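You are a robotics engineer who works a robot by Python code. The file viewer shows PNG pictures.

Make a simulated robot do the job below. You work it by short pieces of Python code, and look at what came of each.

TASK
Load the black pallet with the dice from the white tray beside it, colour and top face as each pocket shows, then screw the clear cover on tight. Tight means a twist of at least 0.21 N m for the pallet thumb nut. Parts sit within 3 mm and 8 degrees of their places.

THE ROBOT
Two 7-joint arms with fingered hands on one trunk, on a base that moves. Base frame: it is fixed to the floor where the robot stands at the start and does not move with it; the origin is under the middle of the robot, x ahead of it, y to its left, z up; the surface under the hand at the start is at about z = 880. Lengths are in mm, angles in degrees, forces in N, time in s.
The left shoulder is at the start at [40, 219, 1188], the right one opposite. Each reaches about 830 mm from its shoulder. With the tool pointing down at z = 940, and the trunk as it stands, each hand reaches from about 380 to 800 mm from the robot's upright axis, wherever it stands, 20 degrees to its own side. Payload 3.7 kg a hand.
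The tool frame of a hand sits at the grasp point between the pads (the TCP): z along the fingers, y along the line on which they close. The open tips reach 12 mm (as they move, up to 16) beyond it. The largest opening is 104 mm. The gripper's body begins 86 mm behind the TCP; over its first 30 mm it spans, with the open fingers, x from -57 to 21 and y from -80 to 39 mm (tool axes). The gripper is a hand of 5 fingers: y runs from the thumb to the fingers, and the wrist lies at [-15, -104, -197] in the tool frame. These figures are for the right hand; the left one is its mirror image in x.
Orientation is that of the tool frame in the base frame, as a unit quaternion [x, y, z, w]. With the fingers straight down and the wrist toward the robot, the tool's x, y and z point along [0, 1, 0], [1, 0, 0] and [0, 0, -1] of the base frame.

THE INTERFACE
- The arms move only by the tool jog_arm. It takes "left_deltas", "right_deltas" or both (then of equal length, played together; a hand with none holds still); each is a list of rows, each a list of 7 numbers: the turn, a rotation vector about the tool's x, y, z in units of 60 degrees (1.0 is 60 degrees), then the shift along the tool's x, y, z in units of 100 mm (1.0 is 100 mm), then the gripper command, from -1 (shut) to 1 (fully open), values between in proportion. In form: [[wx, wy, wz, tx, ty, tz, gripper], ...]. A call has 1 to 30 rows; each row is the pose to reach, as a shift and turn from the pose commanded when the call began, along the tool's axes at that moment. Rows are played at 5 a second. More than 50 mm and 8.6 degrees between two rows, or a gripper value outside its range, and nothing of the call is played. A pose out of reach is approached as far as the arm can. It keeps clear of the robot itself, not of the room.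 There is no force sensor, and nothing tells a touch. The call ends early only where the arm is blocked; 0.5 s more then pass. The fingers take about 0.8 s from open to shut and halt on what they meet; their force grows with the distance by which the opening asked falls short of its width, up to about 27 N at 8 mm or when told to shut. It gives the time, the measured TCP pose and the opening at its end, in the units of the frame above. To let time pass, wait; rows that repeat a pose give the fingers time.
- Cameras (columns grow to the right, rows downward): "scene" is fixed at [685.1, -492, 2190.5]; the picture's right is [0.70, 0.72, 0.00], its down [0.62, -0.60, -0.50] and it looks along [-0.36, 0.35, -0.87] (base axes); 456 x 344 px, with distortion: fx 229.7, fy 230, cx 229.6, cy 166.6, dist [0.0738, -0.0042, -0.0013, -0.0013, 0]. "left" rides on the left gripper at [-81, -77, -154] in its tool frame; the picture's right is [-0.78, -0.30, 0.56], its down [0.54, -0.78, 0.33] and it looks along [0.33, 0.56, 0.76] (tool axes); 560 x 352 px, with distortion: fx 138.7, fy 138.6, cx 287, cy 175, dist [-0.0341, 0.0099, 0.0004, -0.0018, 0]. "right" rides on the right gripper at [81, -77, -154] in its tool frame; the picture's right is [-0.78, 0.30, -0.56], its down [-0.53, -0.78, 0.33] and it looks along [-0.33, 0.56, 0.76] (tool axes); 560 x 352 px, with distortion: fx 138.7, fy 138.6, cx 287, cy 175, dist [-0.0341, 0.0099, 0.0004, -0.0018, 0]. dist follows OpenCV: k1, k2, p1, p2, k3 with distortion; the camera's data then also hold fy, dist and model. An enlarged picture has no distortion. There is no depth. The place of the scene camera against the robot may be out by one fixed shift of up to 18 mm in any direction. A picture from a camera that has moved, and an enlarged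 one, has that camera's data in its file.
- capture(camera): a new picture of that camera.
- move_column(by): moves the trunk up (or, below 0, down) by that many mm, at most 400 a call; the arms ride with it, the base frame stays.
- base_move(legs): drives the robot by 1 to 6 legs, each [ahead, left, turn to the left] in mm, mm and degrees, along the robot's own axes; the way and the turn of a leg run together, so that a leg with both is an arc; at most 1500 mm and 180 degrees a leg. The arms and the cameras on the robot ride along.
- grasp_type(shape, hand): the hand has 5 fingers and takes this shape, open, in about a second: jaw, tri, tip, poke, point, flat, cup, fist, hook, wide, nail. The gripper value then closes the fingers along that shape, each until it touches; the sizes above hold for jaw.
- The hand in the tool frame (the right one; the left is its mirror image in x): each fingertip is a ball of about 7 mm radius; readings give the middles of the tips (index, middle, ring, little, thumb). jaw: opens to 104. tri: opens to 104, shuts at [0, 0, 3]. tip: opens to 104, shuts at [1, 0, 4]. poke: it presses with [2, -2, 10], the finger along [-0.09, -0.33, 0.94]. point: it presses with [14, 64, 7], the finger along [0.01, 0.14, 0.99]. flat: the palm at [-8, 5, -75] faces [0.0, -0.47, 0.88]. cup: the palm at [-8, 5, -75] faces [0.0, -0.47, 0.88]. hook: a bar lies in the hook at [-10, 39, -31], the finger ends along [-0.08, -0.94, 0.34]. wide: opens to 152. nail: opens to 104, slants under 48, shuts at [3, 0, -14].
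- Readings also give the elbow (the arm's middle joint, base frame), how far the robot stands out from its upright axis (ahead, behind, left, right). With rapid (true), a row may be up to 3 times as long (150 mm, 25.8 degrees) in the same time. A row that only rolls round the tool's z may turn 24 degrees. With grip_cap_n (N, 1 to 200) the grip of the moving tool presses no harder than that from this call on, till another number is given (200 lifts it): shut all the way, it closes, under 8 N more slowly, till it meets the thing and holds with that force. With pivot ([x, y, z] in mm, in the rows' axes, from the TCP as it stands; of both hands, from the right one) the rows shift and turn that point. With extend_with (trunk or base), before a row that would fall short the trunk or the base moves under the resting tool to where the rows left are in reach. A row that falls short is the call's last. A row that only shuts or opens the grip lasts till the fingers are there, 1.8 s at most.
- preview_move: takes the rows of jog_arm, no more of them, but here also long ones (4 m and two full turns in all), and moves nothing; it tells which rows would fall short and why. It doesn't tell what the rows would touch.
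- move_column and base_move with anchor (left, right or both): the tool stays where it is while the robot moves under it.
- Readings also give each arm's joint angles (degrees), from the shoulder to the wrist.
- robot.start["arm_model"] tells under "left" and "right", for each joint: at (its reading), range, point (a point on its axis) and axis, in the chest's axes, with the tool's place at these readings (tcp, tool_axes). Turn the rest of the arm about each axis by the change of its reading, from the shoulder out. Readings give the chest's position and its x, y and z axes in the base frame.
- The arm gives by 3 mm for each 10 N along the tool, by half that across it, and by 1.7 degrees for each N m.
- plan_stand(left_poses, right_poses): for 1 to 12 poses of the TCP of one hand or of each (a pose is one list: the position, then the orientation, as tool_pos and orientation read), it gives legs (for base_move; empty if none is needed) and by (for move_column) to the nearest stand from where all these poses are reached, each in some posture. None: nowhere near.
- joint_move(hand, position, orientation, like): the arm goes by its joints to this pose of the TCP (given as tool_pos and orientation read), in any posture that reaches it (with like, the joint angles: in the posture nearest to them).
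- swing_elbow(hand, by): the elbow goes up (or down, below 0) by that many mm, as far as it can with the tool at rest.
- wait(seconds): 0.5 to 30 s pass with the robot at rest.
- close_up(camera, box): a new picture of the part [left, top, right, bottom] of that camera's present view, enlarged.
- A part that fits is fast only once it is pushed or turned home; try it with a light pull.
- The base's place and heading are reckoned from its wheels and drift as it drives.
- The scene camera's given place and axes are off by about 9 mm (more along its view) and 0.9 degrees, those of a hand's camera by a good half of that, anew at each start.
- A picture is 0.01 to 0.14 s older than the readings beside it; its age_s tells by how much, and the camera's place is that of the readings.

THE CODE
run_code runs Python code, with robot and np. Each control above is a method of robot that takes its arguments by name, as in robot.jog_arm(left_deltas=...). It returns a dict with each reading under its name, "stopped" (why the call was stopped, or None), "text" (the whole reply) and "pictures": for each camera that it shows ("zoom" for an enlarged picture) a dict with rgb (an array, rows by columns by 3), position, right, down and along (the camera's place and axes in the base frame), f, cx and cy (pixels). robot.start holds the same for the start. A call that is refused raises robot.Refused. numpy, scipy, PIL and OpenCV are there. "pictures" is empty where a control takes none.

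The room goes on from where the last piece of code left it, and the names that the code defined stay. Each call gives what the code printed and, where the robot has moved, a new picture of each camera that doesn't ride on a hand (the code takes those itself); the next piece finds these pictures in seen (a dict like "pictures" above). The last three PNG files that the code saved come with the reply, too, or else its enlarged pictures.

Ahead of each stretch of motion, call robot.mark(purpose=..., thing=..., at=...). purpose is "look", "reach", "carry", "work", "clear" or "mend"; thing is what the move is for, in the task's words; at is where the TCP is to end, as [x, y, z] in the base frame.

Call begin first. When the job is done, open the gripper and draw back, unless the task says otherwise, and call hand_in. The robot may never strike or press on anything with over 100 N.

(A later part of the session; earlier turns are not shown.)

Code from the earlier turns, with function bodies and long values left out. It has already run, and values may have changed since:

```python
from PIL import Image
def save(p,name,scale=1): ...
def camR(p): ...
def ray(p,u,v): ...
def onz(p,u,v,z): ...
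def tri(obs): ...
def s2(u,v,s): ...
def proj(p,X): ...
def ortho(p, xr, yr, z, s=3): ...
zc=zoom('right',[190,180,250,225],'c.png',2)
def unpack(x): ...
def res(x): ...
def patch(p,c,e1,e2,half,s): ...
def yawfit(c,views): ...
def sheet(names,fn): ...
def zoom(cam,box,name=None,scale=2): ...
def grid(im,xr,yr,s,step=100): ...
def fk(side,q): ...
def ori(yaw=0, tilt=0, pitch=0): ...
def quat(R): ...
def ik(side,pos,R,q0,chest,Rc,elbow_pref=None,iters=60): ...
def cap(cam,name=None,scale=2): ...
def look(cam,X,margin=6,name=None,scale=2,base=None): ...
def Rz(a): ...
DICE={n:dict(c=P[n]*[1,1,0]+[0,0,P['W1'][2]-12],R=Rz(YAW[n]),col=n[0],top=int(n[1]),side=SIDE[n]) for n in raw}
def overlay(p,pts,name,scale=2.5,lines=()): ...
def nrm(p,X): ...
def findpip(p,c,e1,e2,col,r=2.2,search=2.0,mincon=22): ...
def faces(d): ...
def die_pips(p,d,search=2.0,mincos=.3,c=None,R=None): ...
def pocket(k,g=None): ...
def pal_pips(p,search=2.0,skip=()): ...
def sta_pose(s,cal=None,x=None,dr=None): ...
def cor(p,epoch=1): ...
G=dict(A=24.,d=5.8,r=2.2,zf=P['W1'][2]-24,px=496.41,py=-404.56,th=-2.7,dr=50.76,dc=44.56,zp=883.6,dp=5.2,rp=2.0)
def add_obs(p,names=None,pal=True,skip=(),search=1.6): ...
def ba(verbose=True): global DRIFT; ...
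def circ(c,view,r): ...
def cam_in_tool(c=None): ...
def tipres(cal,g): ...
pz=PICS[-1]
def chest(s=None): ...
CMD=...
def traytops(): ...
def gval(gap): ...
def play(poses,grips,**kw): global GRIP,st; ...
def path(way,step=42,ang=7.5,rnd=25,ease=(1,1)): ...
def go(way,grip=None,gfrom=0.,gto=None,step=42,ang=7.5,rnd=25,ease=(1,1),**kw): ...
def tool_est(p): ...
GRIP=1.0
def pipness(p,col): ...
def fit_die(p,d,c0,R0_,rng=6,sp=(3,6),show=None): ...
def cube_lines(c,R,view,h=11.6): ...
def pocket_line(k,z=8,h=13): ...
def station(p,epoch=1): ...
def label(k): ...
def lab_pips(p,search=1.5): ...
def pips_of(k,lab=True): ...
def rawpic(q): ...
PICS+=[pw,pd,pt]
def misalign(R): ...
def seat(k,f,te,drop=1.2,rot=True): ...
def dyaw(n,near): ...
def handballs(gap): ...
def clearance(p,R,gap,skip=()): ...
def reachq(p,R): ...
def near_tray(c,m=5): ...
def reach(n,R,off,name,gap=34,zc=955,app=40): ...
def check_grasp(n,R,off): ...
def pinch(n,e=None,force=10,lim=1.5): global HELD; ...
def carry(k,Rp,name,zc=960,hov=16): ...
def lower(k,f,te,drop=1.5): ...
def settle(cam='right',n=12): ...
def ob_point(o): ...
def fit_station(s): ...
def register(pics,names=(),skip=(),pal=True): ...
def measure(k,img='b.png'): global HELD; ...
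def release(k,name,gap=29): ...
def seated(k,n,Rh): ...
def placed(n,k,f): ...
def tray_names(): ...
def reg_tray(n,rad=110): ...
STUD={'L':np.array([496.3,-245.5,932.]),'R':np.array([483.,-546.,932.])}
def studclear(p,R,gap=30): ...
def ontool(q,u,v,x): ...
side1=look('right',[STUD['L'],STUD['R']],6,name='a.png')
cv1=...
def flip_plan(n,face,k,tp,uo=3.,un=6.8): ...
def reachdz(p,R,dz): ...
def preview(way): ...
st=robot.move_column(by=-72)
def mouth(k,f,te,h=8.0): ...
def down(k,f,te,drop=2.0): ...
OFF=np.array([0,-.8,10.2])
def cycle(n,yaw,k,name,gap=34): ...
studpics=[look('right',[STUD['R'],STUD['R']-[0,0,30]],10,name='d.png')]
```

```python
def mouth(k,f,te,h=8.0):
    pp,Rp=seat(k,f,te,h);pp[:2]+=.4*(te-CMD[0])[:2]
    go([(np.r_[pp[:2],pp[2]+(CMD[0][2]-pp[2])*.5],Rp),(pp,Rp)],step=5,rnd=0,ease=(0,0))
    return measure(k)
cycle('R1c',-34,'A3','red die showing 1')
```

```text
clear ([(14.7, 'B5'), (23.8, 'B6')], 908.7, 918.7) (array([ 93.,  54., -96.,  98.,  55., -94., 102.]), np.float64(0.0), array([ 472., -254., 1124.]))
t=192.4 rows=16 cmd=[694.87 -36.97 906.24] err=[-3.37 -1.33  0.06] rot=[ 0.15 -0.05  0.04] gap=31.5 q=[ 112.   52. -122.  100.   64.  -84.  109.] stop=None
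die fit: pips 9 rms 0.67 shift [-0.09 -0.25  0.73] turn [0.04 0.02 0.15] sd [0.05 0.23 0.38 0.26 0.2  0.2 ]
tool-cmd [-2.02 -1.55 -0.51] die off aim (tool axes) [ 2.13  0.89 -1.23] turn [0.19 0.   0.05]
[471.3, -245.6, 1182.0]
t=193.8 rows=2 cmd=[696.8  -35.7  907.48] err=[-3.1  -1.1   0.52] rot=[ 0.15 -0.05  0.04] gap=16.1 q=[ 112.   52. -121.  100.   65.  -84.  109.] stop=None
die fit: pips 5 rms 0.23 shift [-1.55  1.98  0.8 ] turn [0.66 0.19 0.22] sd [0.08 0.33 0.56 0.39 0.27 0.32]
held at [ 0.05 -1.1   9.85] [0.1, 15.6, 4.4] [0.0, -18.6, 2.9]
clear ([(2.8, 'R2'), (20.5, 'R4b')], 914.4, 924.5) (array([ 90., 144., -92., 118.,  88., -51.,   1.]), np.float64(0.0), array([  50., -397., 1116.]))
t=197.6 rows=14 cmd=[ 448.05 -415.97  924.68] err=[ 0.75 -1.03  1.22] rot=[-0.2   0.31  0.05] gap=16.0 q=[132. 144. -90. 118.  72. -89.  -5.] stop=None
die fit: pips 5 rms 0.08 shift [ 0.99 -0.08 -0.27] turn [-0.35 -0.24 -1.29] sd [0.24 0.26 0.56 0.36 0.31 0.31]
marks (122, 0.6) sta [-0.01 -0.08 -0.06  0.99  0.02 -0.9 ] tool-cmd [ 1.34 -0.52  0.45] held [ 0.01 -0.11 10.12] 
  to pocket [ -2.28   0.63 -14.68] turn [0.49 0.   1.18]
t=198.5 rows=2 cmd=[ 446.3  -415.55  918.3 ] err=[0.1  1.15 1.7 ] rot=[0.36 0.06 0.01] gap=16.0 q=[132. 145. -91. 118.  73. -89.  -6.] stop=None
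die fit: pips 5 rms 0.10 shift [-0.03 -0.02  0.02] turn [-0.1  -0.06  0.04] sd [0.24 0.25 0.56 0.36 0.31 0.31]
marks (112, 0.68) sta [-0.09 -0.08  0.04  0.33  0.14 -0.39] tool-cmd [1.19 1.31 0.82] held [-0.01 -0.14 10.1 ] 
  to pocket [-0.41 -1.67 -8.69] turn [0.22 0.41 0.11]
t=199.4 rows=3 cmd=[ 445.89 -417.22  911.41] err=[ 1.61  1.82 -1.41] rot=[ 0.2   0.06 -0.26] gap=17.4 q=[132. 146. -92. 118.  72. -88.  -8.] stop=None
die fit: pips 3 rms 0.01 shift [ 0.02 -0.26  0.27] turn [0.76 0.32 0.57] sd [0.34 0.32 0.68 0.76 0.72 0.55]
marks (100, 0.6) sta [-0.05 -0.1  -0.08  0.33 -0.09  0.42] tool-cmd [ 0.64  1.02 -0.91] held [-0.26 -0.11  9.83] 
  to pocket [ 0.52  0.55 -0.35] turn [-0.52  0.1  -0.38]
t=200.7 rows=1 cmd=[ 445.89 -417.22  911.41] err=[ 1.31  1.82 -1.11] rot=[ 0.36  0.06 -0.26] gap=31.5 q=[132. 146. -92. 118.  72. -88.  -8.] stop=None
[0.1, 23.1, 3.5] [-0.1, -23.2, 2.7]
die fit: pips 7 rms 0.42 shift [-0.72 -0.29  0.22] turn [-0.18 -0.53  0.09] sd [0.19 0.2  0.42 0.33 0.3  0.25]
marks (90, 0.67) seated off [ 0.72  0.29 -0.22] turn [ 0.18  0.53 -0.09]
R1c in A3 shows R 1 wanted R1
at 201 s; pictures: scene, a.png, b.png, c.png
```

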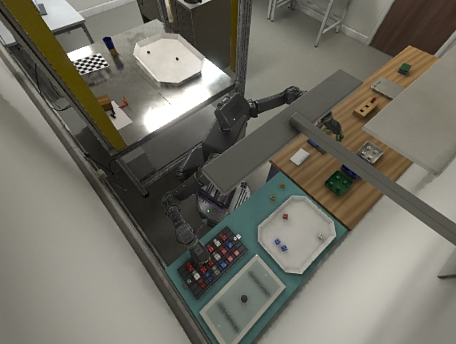

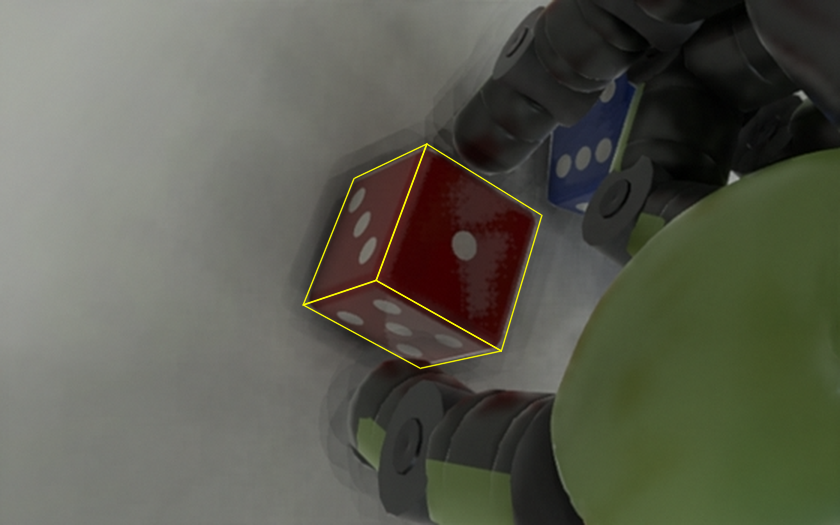

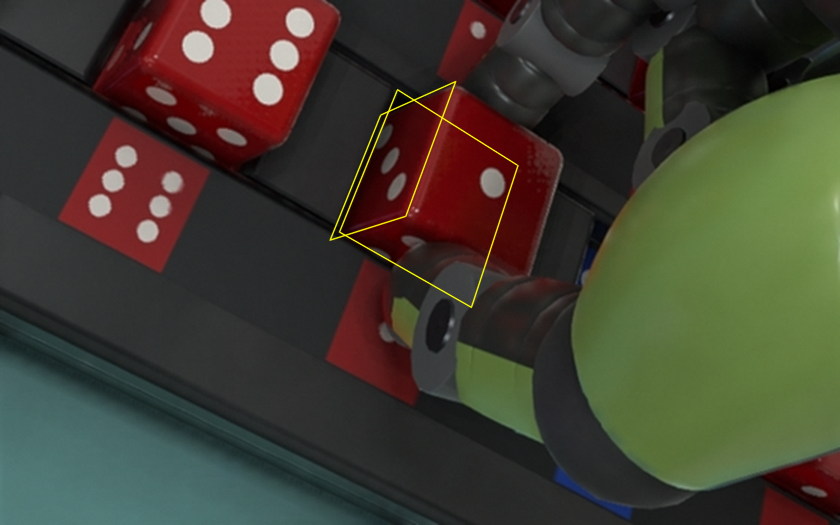

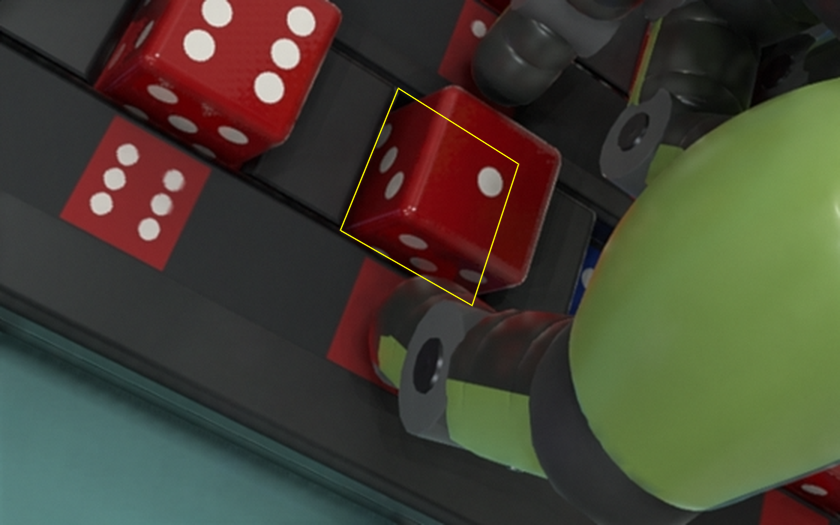

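```python
cycle('B5',69,'A4','blue die showing 5')
```

```text
clear ([(19.2, 'B6'), (134.4, 'R6')], 908.8, 918.8) (array([ 70.,  68., -65.,  76., 105., -67., -42.]), np.float64(0.0), array([ 424., -320., 1079.]))
t=204.8 rows=14 cmd=[709.38 -86.56 906.25] err=[-0.08 -0.44 -0.65] rot=[0.25 0.07 0.01] gap=33.5 q=[ 109.   69. -119.   78.  127.  -53.  -50.] stop=None
die fit: pips 10 rms 0.51 shift [-1.1   0.32 -0.57] turn [0.14 0.12 0.11] sd [0.17 0.08 0.26 0.18 0.21 0.15]
tool-cmd [ 0.19 -0.64 -0.69] die off aim (tool axes) [ 1.53  0.4  -0.12] turn [0.22 0.06 0.02]
[423.1, -323.2, 1150.6]
t=206.3 rows=1 cmd=[709.38 -86.56 906.25] err=[-0.08 -0.44 -0.75] rot=[0.25 0.07 0.01] gap=20.5 q=[ 109.   69. -119.   78.  127.  -53.  -49.] stop=None
die fit: pips 9 rms 0.40 shift [-0.99  0.39 -0.25] turn [ 1.04 -0.34  0.91] sd [0.18 0.09 0.27 0.19 0.21 0.14]
held at [ 1.45 -0.29  9.77] [-0.3, 16.9, 4.1] [0.3, -18.1, 2.8]
clear ([(2.1, 'R4b'), (19.3, 'W1')], 913.6, 923.6) (array([ 96., 142., -91., 108.,  91., -58.,  -8.]), np.float64(0.0), array([  59., -400., 1089.]))
t=210.5 rows=15 cmd=[ 445.44 -461.34  924.57] err=[-1.24 -0.96 -0.77] rot=[ 0.31 -0.02 -0.12] gap=20.4 q=[128. 141. -88. 108.  75. -88. -11.] stop=None
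die fit: pips 9 rms 0.10 shift [ 0.01 -0.01  0.47] turn [-0.11  0.25  0.06] sd [0.12 0.14 0.26 0.2  0.19 0.14]
marks (112, 0.61) sta [ 0.15 -0.08 -0.08 -0.27 -0.43  0.26] tool-cmd [-0.43 -0.74 -0.17] held [ 1.45 -0.29  9.29] 
  to pocket [  0.42   0.7  -14.81] turn [-0.19 -0.27  0.03]
t=211.3 rows=2 cmd=[ 445.87 -460.64  911.56] err=[ 0.23 -1.86 -1.26] rot=[ 0.31  0.14 -0.23] gap=20.1 q=[128. 142. -90. 108.  74. -86. -12.] stop=None
die fit: pips 9 rms 0.23 shift [-0.29  0.06 -0.15] turn [0.37 0.39 0.06] sd [0.12 0.14 0.27 0.2  0.19 0.14]
marks (104, 0.58) sta [-0.01 -0.03  0.09  0.77  0.48  0.19] tool-cmd [ 0.56 -1.65 -0.77] held [ 1.49 -0.57  9.45] 
  to pocket [-0.69  0.85 -1.05] turn [-0.55 -0.73 -0.01]
t=212.6 rows=1 cmd=[ 445.87 -460.64  911.56] err=[ 0.73 -1.56 -0.36] rot=[ 0.39  0.06 -0.07] gap=32.3 q=[128. 142. -90. 108.  74. -86. -12.] stop=None
[0.2, 21.9, 4.1] [0.6, -23.3, 2.9]
die fit: pips 10 rms 0.59 shift [ 0.48 -0.56 -0.1 ] turn [ 0.28 -0.13  0.07] sd [0.11 0.13 0.26 0.2  0.18 0.14]
marks (81, 0.49) seated off [-0.48  0.56  0.1 ] turn [-0.28  0.13 -0.07]
B5 in A4 shows B 5 wanted B5
at 213 s; pictures: scene, a.png, b.png, c.png
```

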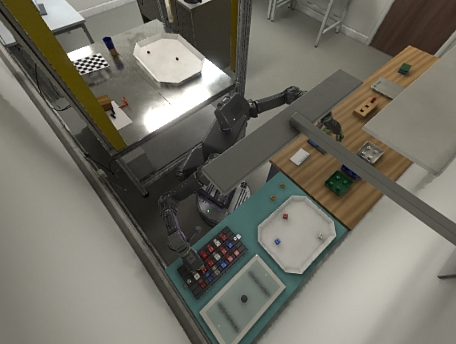

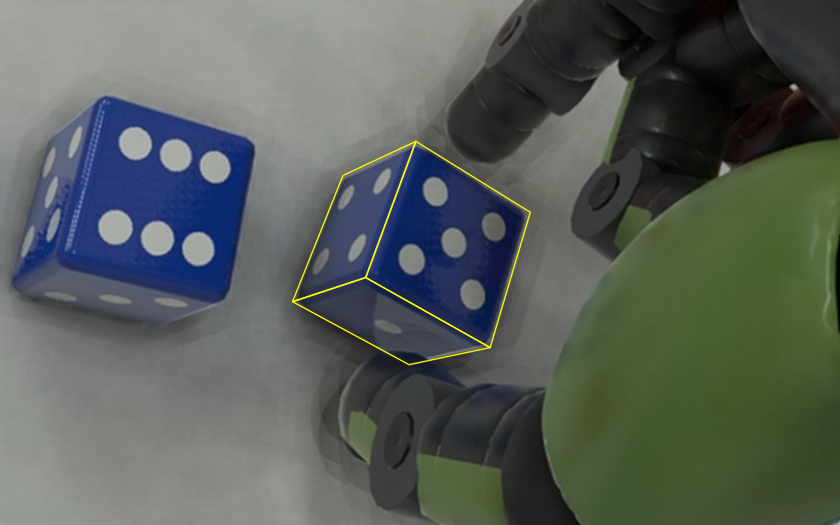

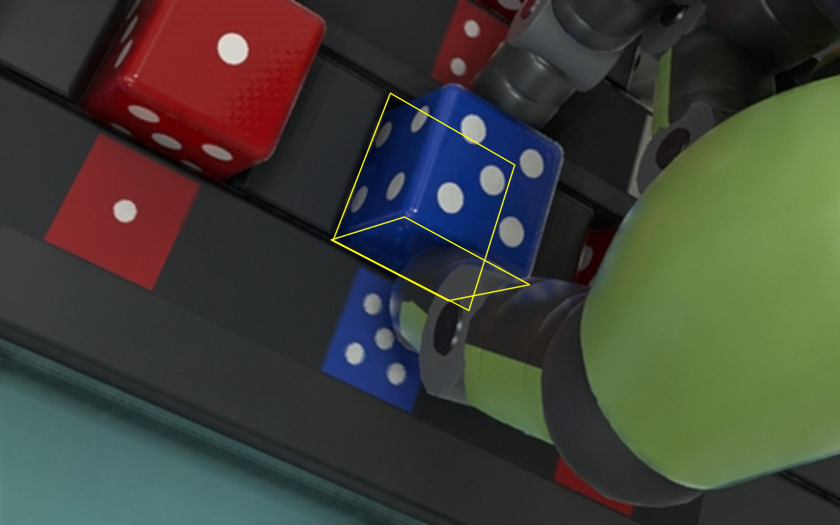

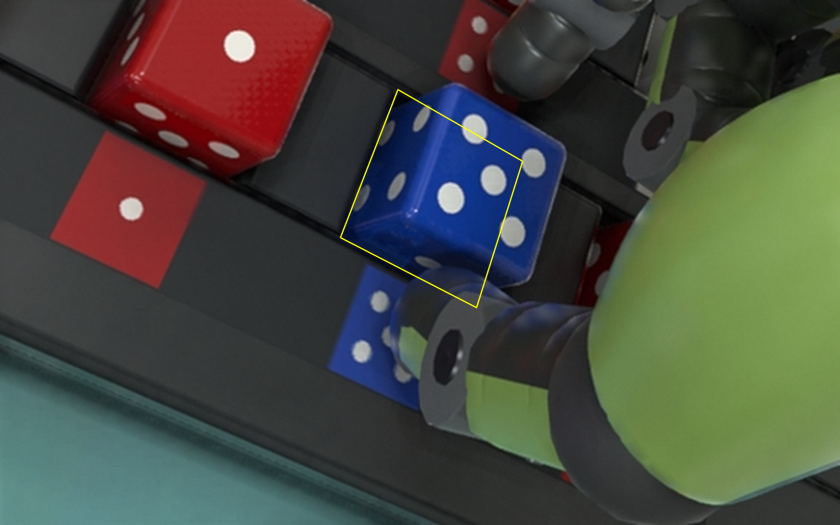

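```python
cycle('W5',5,'C3','white die showing 5')
studpics.append(look('right',[STUD['R'],STUD['R']-[0,0,30]],10,name='d.png'))
```

```text
clear ([(149.2, 'R6'), (183.6, 'B6')], 908.8, 918.8) (array([ 84.,  31., -80.,  58.,  54., -68.,  50.]), np.float64(0.0), array([ 504., -129., 1091.]))
t=217.2 rows=20 cmd=[809.01 107.15 906.29] err=[-0.01  1.95 -0.89] rot=[ 0.08  0.08 -0.04] gap=34.8 q=[ 101.   30. -115.   59.   77.  -54.   58.] stop=None
die fit: pips 14 rms 0.59 shift [ 1.27 -0.6   1.77] turn [ 0.37 -0.08  0.14] sd [0.11 0.1  0.22 0.17 0.17 0.13]
tool-cmd [2.38 2.09 1.01] die off aim (tool axes) [-2.59 -1.32 -0.76] turn [-0.01  0.08 -0.1 ]
[505.5, -121.5, 1163.6]
t=219.7 rows=2 cmd=[807.92 104.45 907.04] err=[ 0.98  1.65 -0.54] rot=[ 0.08  0.08 -0.04] gap=22.1 q=[ 101.   30. -116.   61.   76.  -54.   59.] stop=None
die fit: pips 12 rms 0.51 shift [ 0.06 -0.06  1.82] turn [-0.21  0.45  1.28] sd [0.13 0.11 0.24 0.18 0.17 0.14]
held at [ 0.95 -0.06  8.99] [1.1, 17.1, 4.2] [0.4, -17.8, 2.0]
clear ([(0.4, 'R2'), (22.7, 'W2b')], 913.6, 923.6) (array([ 87., 126., -91., 104.,  86., -48.,   9.]), np.float64(0.0), array([ 147., -425., 1128.]))
t=224.5 rows=18 cmd=[ 546.72 -421.27  923.8 ] err=[0.58 0.67 0.3 ] rot=[0.04 0.25 0.06] gap=22.5 q=[ 132.  128. -102.  105.   68.  -80.    2.] stop=None
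die fit: pips 12 rms 0.38 shift [0.26 0.16 0.3 ] turn [ 0.31  0.69 -1.78] sd [0.11 0.12 0.24 0.18 0.17 0.14]
marks (107, 0.84) sta [-0.13  0.1  -0.01  0.28  0.43  0.45] tool-cmd [ 0.64  0.9  -0.85] held [1.13 0.18 8.69] 
  to pocket [ -0.82  -1.05 -13.95] turn [-0.22 -1.13  1.67]
t=225.2 rows=2 cmd=[ 546.18 -421.96  918.15] err=[ 0.12 -0.54 -0.25] rot=[ 0.27  0.17 -0.07] gap=20.8 q=[ 132.  129. -102.  104.   70.  -79.   -0.] stop=None
die fit: pips 12 rms 0.23 shift [-0.19 -0.47 -0.22] turn [-0.41 -1.    0.37] sd [0.11 0.12 0.23 0.18 0.17 0.14]
marks (102, 0.82) sta [-0.01  0.04  0.05  0.49 -0.72  0.19] tool-cmd [ 1.04  0.4  -0.11] held [0.66 0.01 8.9 ] 
  to pocket [-0.51  0.54 -8.83] turn [-0.23  0.17 -0.26]
t=226.1 rows=3 cmd=[ 545.67 -421.42  911.12] err=[ 0.13  0.72 -0.42] rot=[0.43 0.   0.03] gap=20.4 q=[ 132.  129. -103.  104.   69.  -78.   -0.] stop=None
die fit: pips 9 rms 0.35 shift [ 0.11 -0.04 -0.06] turn [-0.03 -0.02  0.09] sd [0.15 0.16 0.28 0.26 0.25 0.16]
marks (94, 0.78) sta [ 0.01  0.11 -0.04 -0.37 -0.63 -0.08] tool-cmd [ 0.33  0.69 -0.69] held [0.62 0.12 8.96] 
  to pocket [ 0.61 -0.25 -1.16] turn [-0.19  0.19 -0.27]
t=227.4 rows=1 cmd=[ 545.67 -421.42  911.12] err=[ 0.23  0.82 -0.22] rot=[0.43 0.   0.19] gap=30.0 q=[ 132.  129. -103.  104.   69.  -78.   -0.] stop=None
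[1.0, 22.7, 5.2] [-0.8, -23.0, 3.4]
die fit: pips 10 rms 0.30 shift [-0.66  0.16  0.29] turn [0.11 0.26 0.62] sd [0.14 0.15 0.26 0.25 0.24 0.15]
marks (83, 0.91) seated off [ 0.66 -0.16 -0.29] turn [-0.11 -0.26 -0.62]
W5 in C3 shows W 5 wanted W5
at 227 s; pictures: scene, b.png, c.png, d.png
```

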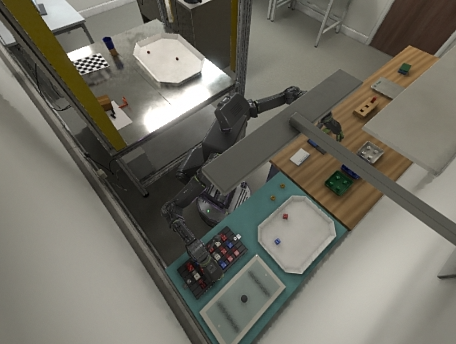

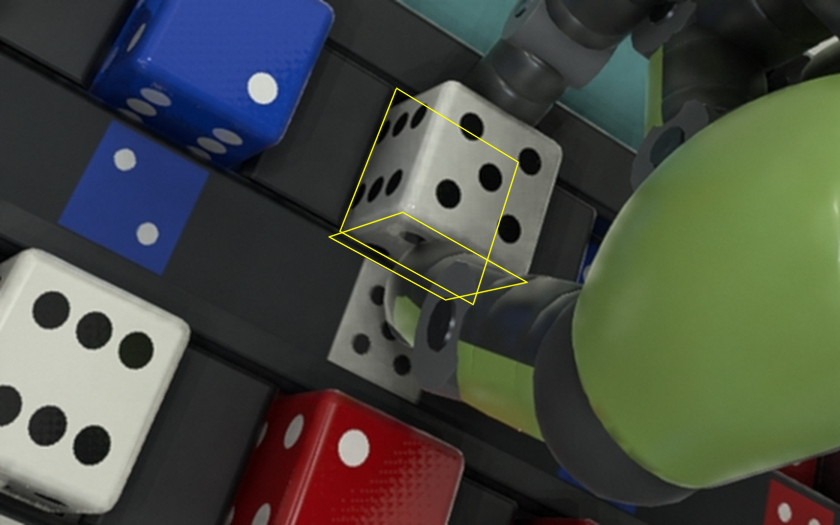

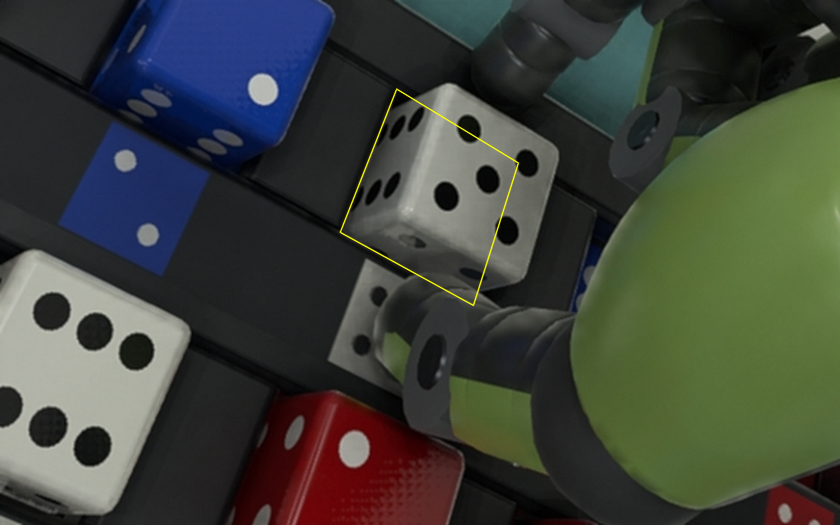

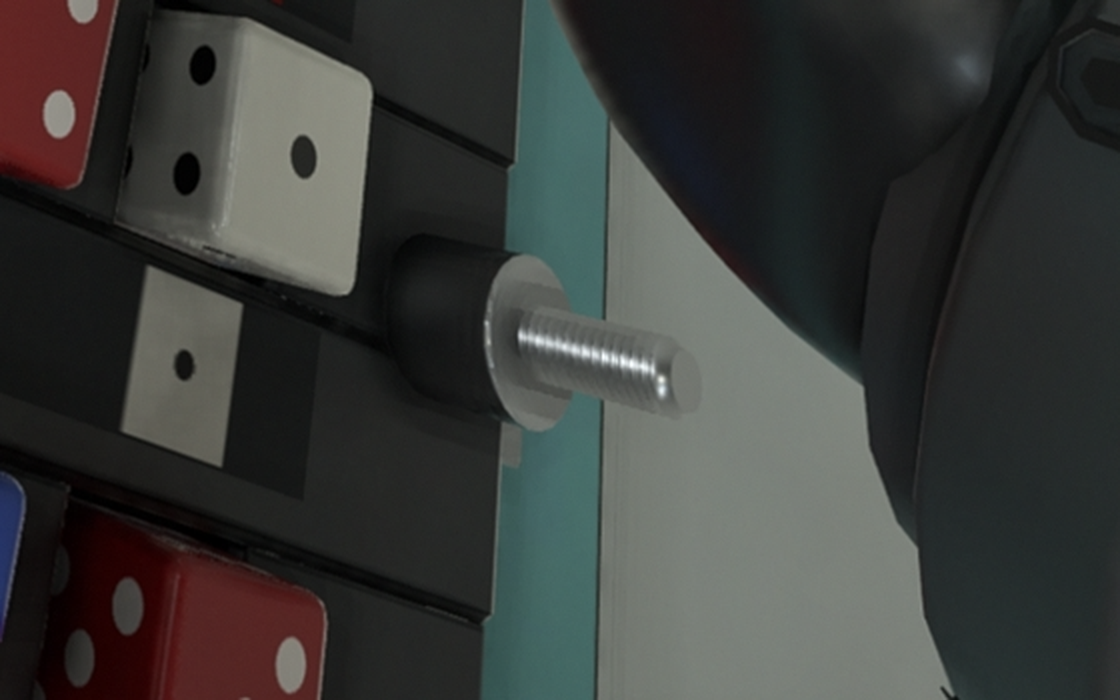

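```python
NUT={'1':np.array([482.,93.,895.]),'2':np.array([470.,198.,895.])}
nutpics=[]
_pinch=pinch
def pinch(n,e=None,force=10,lim=1.5):
    if n=='R6':
        print(reg_tray('R6',200))
        nutpics.append(look('right',[NUT['1']],22,name='n1.png'));nutpics.append(look('right',[NUT['2']],22,name='n2.png'))
    _pinch(n,e,force,lim)
cycle('R6',37,'C5','red die showing 6')
studpics.append(look('right',[STUD['R'],STUD['R']-[0,0,30]],10,name='d.png'))
save(nutpics[0],'n1.png',2);save(nutpics[1],'n2.png',2)
```

```text
clear ([(98.0, 'B6'), (280.3, 'R1a')], 908.8, 918.8) (array([ 79.,  64., -79., 116.,  61., -65.,  44.]), np.float64(0.0), array([ 443., -300., 1090.]))
t=231.5 rows=15 cmd=[605.71  54.55 906.25] err=[ 0.39 -1.45 -1.45] rot=[ 0.2   0.15 -0.03] gap=32.7 q=[ 116.   61. -124.  117.   66.  -48.   54.] stop=None
die fit: pips 13 rms 1.20 shift [ 0.11  0.75 -0.67] turn [0.03 0.01 0.08] sd [0.15 0.04 0.22 0.16 0.18 0.12]
tool-cmd [ 1.9   0.35 -2.77] die off aim (tool axes) [ 1.37 -1.2  -2.1 ] turn [0.22 0.08 0.02]
[442.2, -292.2, 1181.0]
(39, 0.72)
t=233.0 rows=2 cmd=[603.92  54.92 908.35] err=[ 0.78  0.98 -0.95] rot=[ 0.15  0.05 -0.03] gap=20.1 q=[ 116.   61. -124.  118.   66.  -49.   54.] stop=None
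die fit: pips 11 rms 0.31 shift [-1.    1.23  1.76] turn [-0.23  1.02  0.98] sd [0.16 0.04 0.23 0.16 0.18 0.13]
held at [ 0.2  -0.99  9.84] [0.5, 16.0, 3.5] [-0.1, -18.3, 3.2]
clear ([(1.5, 'W1'), (21.7, 'R4b')], 914.7, 924.8) (array([ 98., 124., -93.,  86.,  93., -56., -13.]), np.float64(0.0), array([ 156., -426., 1091.]))
t=237.4 rows=17 cmd=[ 543.79 -508.33  924.65] err=[ 1.81  0.73 -0.85] rot=[-0.2   0.2   0.18] gap=18.6 q=[133. 125. -97.  86.  72. -80. -16.] stop=None
die fit: pips 11 rms 0.14 shift [ 0.6   0.25 -0.1 ] turn [ 0.07 -1.06 -1.64] sd [0.11 0.13 0.23 0.17 0.17 0.13]
marks (79, 0.66) sta [ 0.18  0.07  0.    1.03  0.77 -0.13] tool-cmd [ 2.63  0.21 -1.18] held [ 0.48 -0.4   9.95] 
  to pocket [ -3.21  -0.41 -13.22] turn [0.22 0.94 1.44]
t=238.1 rows=2 cmd=[ 541.64 -508.65  919.74] err=[-0.74  1.05 -1.84] rot=[ 0.11  0.04 -0.12] gap=18.6 q=[133. 126. -97.  86.  73. -79. -18.] stop=None
die fit: pips 11 rms 0.20 shift [-0.   -0.03 -0.08] turn [ 0.01  0.01 -0.  ] sd [0.11 0.12 0.23 0.17 0.17 0.13]
marks (80, 0.62) sta [ 0.04 -0.03  0.03  0.56  0.54  0.83] tool-cmd [ 0.77  0.54 -1.17] held [ 0.45 -0.41 10.02] 
  to pocket [ 0.8  -0.43 -8.24] turn [-0.08  1.    0.12]
t=239.1 rows=3 cmd=[ 542.44 -509.07  913.3 ] err=[ 0.96  0.47 -2.2 ] rot=[ 0.11  0.04 -0.25] gap=18.6 q=[134. 126. -98.  86.  73. -78. -18.] stop=None
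die fit: pips 11 rms 0.85 shift [ 0.07 -0.11 -0.1 ] turn [-0.04 -0.43 -0.03] sd [0.12 0.14 0.24 0.19 0.17 0.13]
marks (69, 0.66) sta [ 0.07  0.08  0.14  0.7   0.59 -0.5 ] tool-cmd [ 0.82  0.79 -1.29] held [ 0.34 -0.34 10.12] 
  to pocket [-0.11 -0.14 -1.58] turn [-0.05  1.4   0.13]
t=240.4 rows=1 cmd=[ 542.44 -509.07  913.3 ] err=[ 0.66  0.47 -1.8 ] rot=[ 0.11  0.04 -0.25] gap=30.8 q=[134. 126. -98.  86.  73. -78. -18.] stop=None
[1.0, 22.9, 4.0] [0.7, -22.9, 3.1]
die fit: pips 11 rms 1.03 shift [-0.06 -0.08 -0.36] turn [-0.33 -0.37  0.12] sd [0.16 0.19 0.3  0.28 0.27 0.15]
marks (68, 0.76) seated off [0.06 0.08 0.36] turn [ 0.33  0.37 -0.12]
R6 in C5 shows R 6 wanted R6
at 240 s; pictures: scene, d.png, n1.png, n2.png
```

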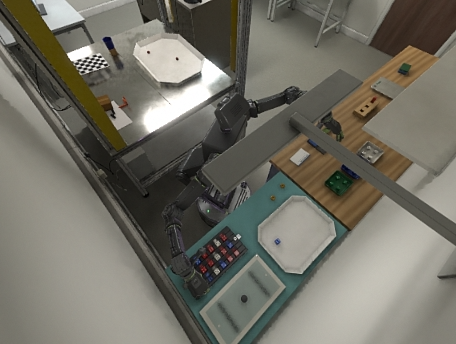

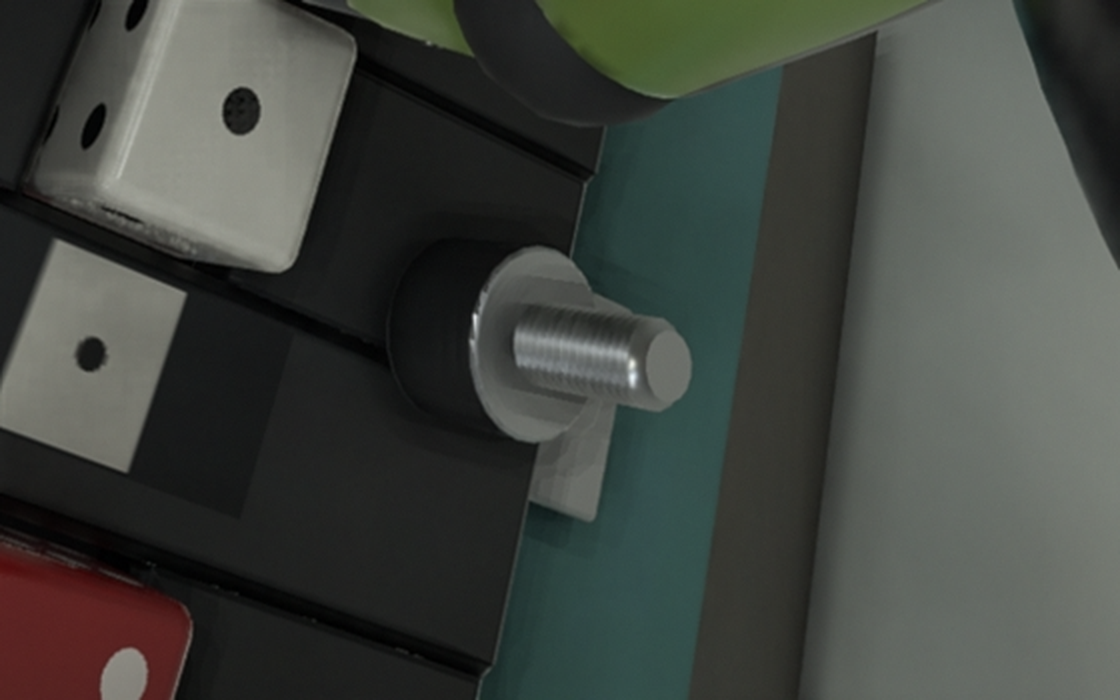

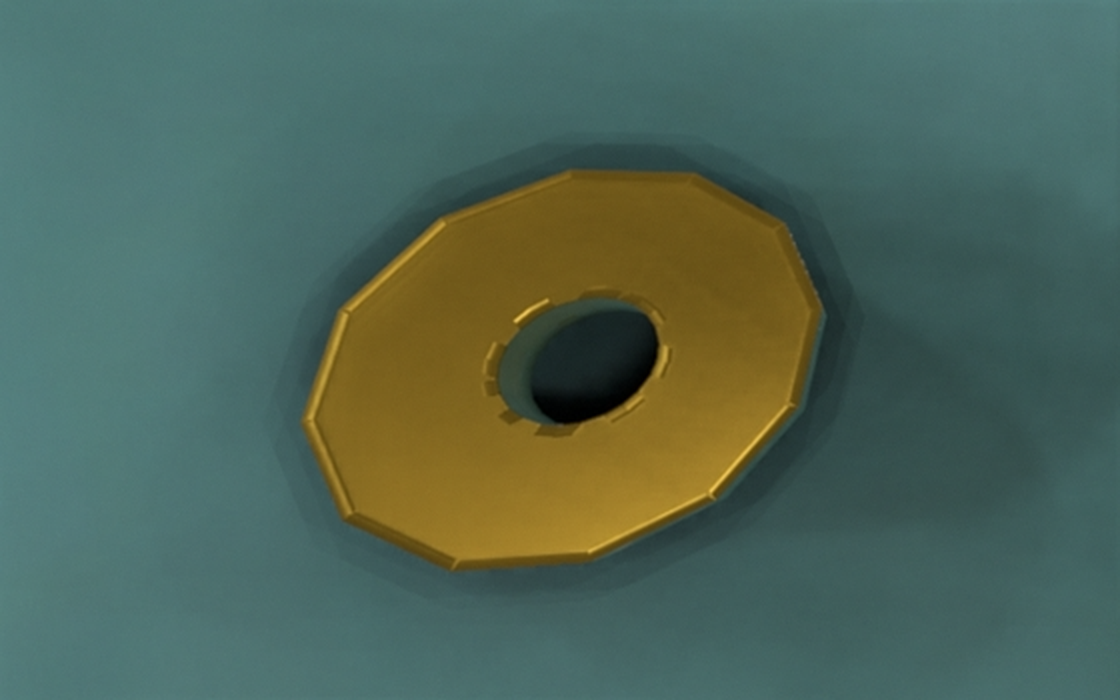

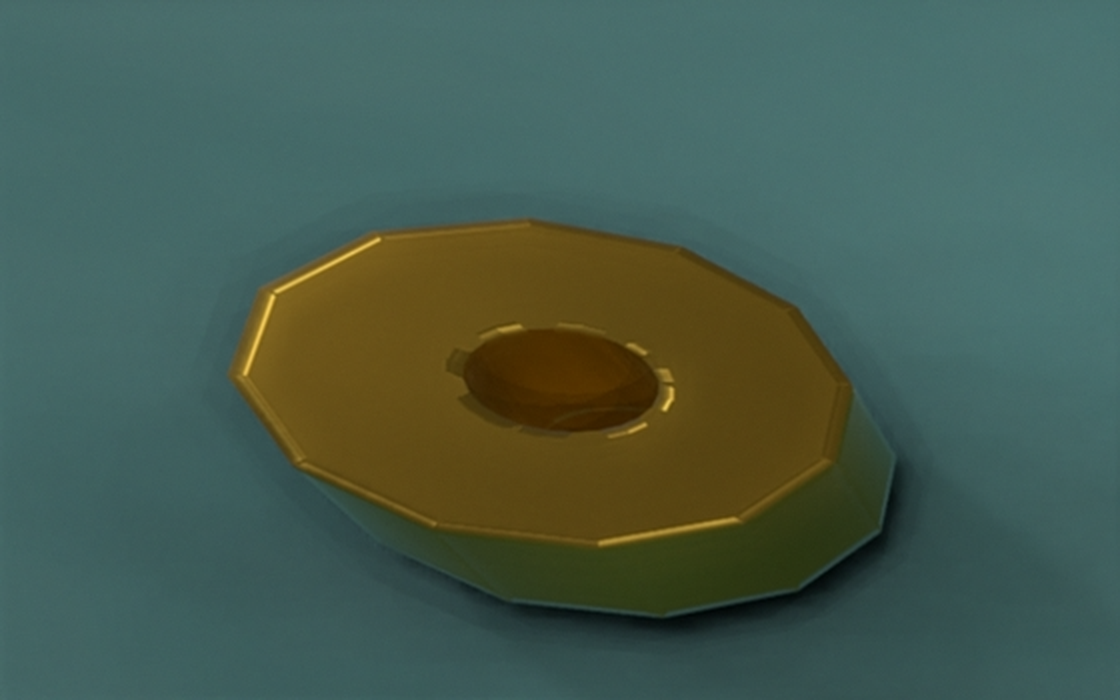

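```python
pinch=_pinch
cycle('B6',-8,'C4','blue die showing 6')
studpics.append(look('right',[STUD['R'],STUD['R']-[0,0,30]],10,name='d.png'))
ba()
cap('right','b.png')
zoom('scene',[174,228,252,302],'a.png',2.5)
```

```text
clear ([(174.0, 'R1a'), (195.6, 'B3b')], 908.8, 918.8) (array([ 81.,  74., -82., 113.,  52., -79.,  74.]), np.float64(0.0), array([ 409., -340., 1101.]))
t=244.4 rows=14 cmd=[664.1  -86.23 906.26] err=[0.8  3.93 0.64] rot=[ 0.17  0.15 -0.16] gap=32.0 q=[ 116.   71. -123.  113.   57.  -70.   81.] stop=None
die fit: pips 11 rms 0.63 shift [1.   0.03 0.8 ] turn [-0.14  0.04 -0.13] sd [0.1  0.15 0.24 0.18 0.18 0.14]
tool-cmd [3.51 2.69 0.77] die off aim (tool axes) [-2.99 -2.1  -0.03] turn [ 0.07  0.05 -0.1 ]
[409.6, -333.6, 1156.4]
t=245.9 rows=2 cmd=[661.61 -88.91 906.3 ] err=[ 0.79  0.31 -0.7 ] rot=[ 0.17  0.15 -0.16] gap=17.9 q=[ 116.   72. -123.  114.   57.  -71.   81.] stop=None
die fit: pips 12 rms 1.33 shift [ 0.23  0.77 -0.12] turn [ 0.16 -0.12  1.59] sd [0.1  0.14 0.25 0.19 0.17 0.14]
held at [ 1.84 -0.87  9.35] [1.1, 14.5, 4.4] [-0.1, -19.2, 3.0]
clear ([(2.1, 'R4b'), (19.5, 'R6')], 913.6, 923.6) (array([ 92., 125., -92.,  95.,  90., -53.,  -1.]), np.float64(0.0), array([ 151., -427., 1109.]))
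t=249.5 rows=13 cmd=[ 545.49 -466.16  924.18] err=[-1.49 -0.24 -0.98] rot=[0.31 0.01 0.03] gap=17.8 q=[130. 127. -98.  96.  71. -80.  -6.] stop=None
die fit: pips 11 rms 0.29 shift [0.19 0.44 0.78] turn [-0.13  0.1  -1.16] sd [0.11 0.13 0.23 0.18 0.18 0.12]
marks (97, 0.74) sta [-0.08 -0.04  0.01 -0.31  0.18  1.03] tool-cmd [-1.2   0.22 -1.21] held [ 2.3  -0.71  8.57] 
  to pocket [  1.04  -0.69 -14.08] turn [-0.09 -0.31  1.13]
t=250.2 rows=2 cmd=[ 546.1  -466.75  918.4 ] err=[-0.2  -1.15 -1.3 ] rot=[ 0.06 -0.22 -0.13] gap=17.8 q=[131. 127. -99.  95.  72. -78.  -7.] stop=None
die fit: pips 12 rms 0.72 shift [-0.02  0.   -0.05] turn [0.05 0.04 0.03] sd [0.1  0.12 0.22 0.17 0.16 0.13]
marks (89, 0.71) sta [-0.07  0.09  0.1  -0.5   0.18  0.34] tool-cmd [-0.74  0.19 -1.44] held [ 2.3  -0.72  8.62] 
  to pocket [-0.02 -0.01 -8.  ] turn [ 0.18 -0.02  0.08]
t=251.1 rows=3 cmd=[ 546.08 -466.77  912.2 ] err=[-0.68  0.17 -1.8 ] rot=[ 0.07 -0.06 -0.37] gap=17.8 q=[ 131.  128. -100.   95.   71.  -78.   -7.] stop=None
die fit: pips 12 rms 0.78 shift [ 0.1  -0.59 -0.44] turn [-2.02 -0.08  0.22] sd [0.11 0.13 0.24 0.18 0.18 0.13]
marks (86, 0.68) sta [-0.03  0.05 -0.   -0.2   0.1   0.25] tool-cmd [ 0.05  1.29 -1.23] held [ 1.71 -0.6   9.06] 
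  to pocket [-0.89 -0.51 -1.57] turn [ 2.2   0.05 -0.11]
t=252.4 rows=1 cmd=[ 546.08 -466.77  912.2 ] err=[-0.38  0.37 -2.1 ] rot=[-0.02 -0.14 -0.29] gap=30.0 q=[ 131.  128. -100.   95.   71.  -77.   -7.] stop=None
[0.5, 22.4, 3.7] [-0.5, -23.7, 2.4]
die fit: pips 11 rms 0.29 shift [0.42 0.48 0.18] turn [ 0.03 -0.08 -0.18] sd [0.13 0.17 0.26 0.25 0.24 0.14]
marks (66, 0.73) seated off [-0.42 -0.48 -0.18] turn [-0.03  0.08  0.18]
B6 in C4 shows B 6 wanted B6
n 6462 rms 0.53 right [-0.22  0.37  0.19  0.92 -4.08 -3.53] sd [0.02 0.02 0.02 0.2  0.24 0.23] drift [0.54 0.27 0.29]
{'A': (23.94, 0.01), 'd': (5.77, 0.0), 'zf': (884.09, 0.21), 'px': (497.72, 0.29), 'py': (-396.23, 0.18), 'th': (-2.49, 0.02), 'dr': (49.97, 0.02), 'dc': (43.97, 0.02), 'zp': (888.33, 0.2), 'dp': (5.26, 0.0), 'off': (23.11, 0.01), 'hl': (9.18, 0.01), 'dl': (3.82, 0.0)}
at 252 s; pictures: scene, d.png, b.png, a.png
```

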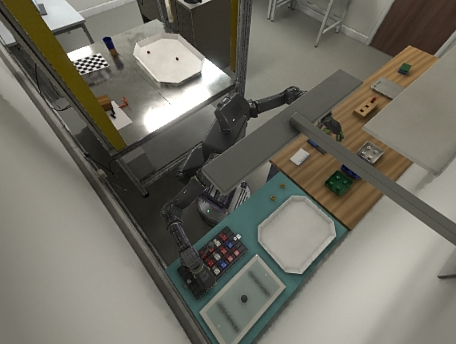

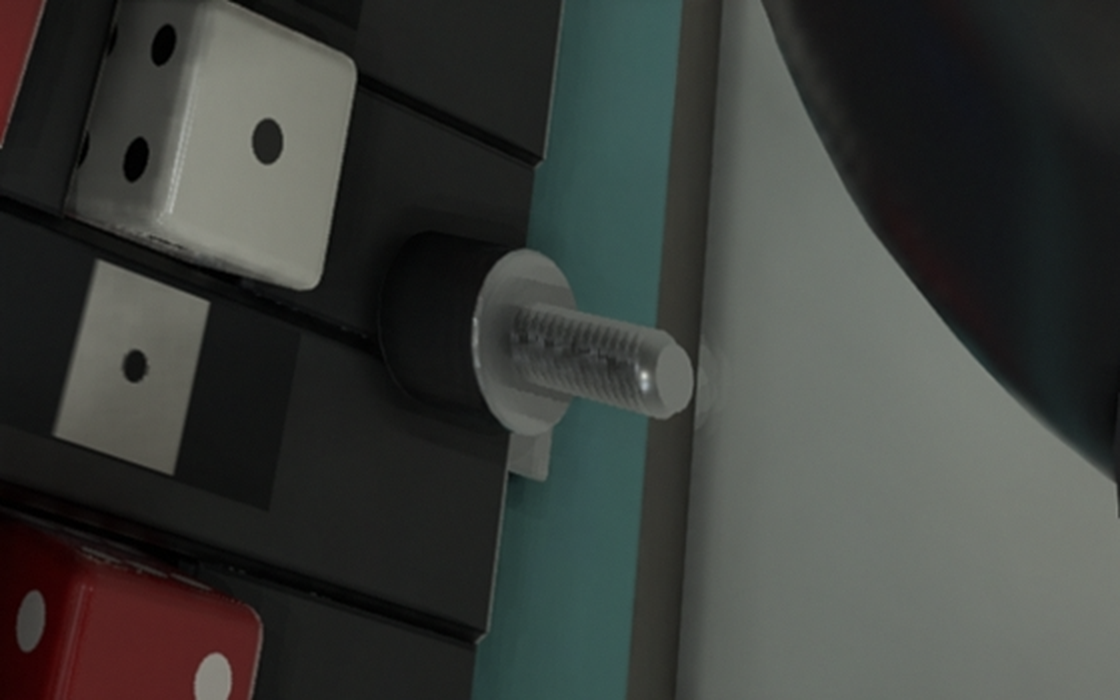

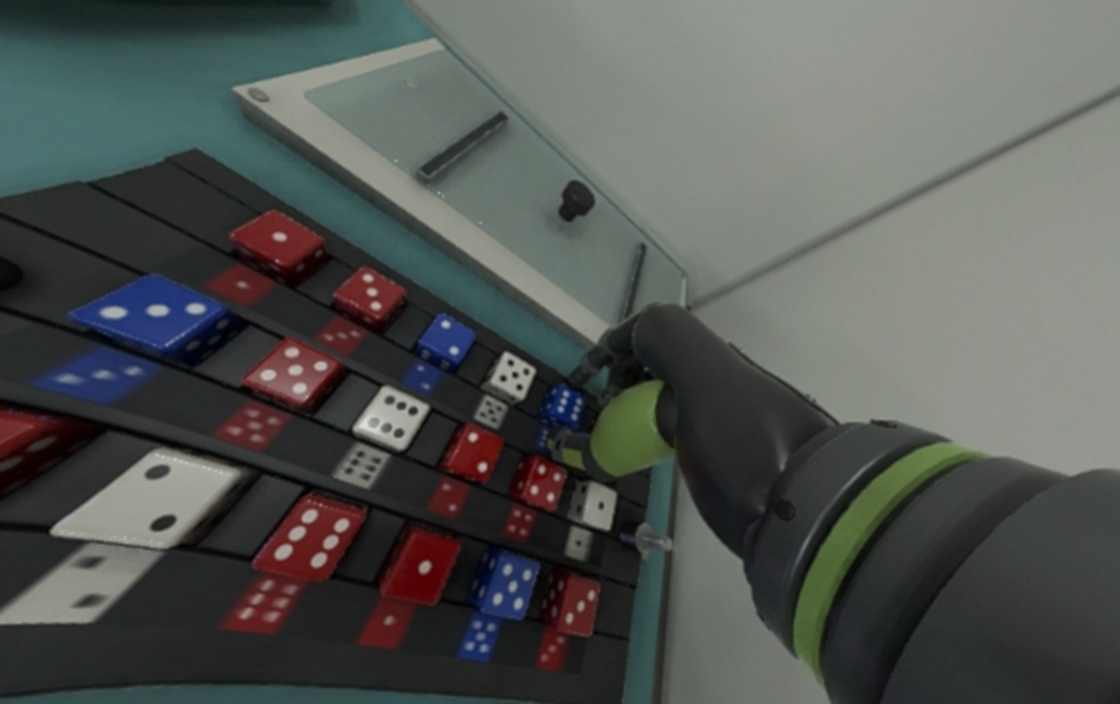

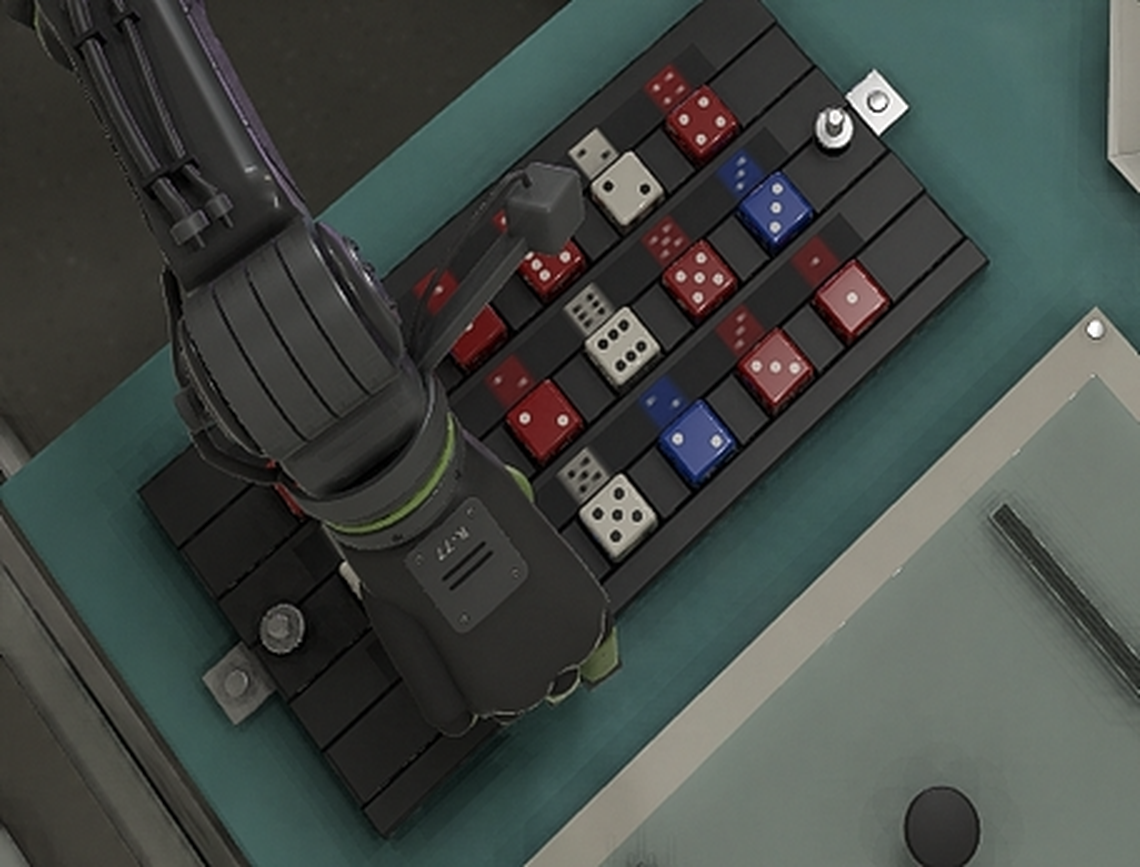

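```python
ck=zoom('right',[265,80,315,120],'a.png');ch=zoom('right',[150,15,250,65],'b.png')
sc1=zoom('scene',[235,262,290,305]);sc2=zoom('scene',[198,290,255,344])
ims=[Image.fromarray(p['rgb']) for p in(cv1['left'],cv1['right'])]
W=Image.new('RGB',(1120,1400));W.paste(ims[0].resize((1120,700),Image.LANCZOS),(0,0));W.paste(ims[1].resize((1120,700),Image.LANCZOS),(0,700));W.save('c.png')
print('stud R top',tri([(cor(studpics[1]),*s2(685,381,2)),(cor(studpics[2]),*s2(668,366,2)),(cor(studpics[3]),*s2(675,378,2)),(cor(side1),*s2(616,116,2))]))
print('washer R',tri([(cor(studpics[1]),*s2(530,343,2)),(cor(studpics[2]),*s2(535,345,2)),(cor(studpics[3]),*s2(527,343,2)),(cor(side1),*s2(565,97,2))]))
print('stud L top',tri([(cor(zc),*s2(604,352,2)),(cor(pz),186,201),(cor(side1),*s2(494,587,2)),(cor(PICS[-2]),*s2(176,475,2))]))
print('washer L',tri([(cor(zc),*s2(582,374,2)),(cor(side1),*s2(408,542,2)),(cor(PICS[-2]),*s2(115,478,2))]))
```

```text
stud R top (array([ 483.12, -548.03,  933.07]), [np.float64(0.11834446002750237), np.float64(0.16932359807734587), np.float64(0.11564473211182834), np.float64(0.1388564187707139)])
washer R (array([ 482.86, -547.52,  913.05]), [np.float64(0.1524181891924447), np.float64(0.1264414879992592), np.float64(0.05451848813470456), np.float64(0.30705857198208586)])
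stud L top (array([ 496.17, -244.11,  932.94]), [np.float64(0.17601131675906886), np.float64(0.3307389913356762), np.float64(0.06908654694640162), np.float64(0.34865382683130436)])
washer L (array([ 496.05, -244.11,  913.28]), [np.float64(0.3387634028597076), np.float64(0.5945071891045639), np.float64(0.45015515404875167)])
at 252 s; pictures: a.png, b.png, c.png
```

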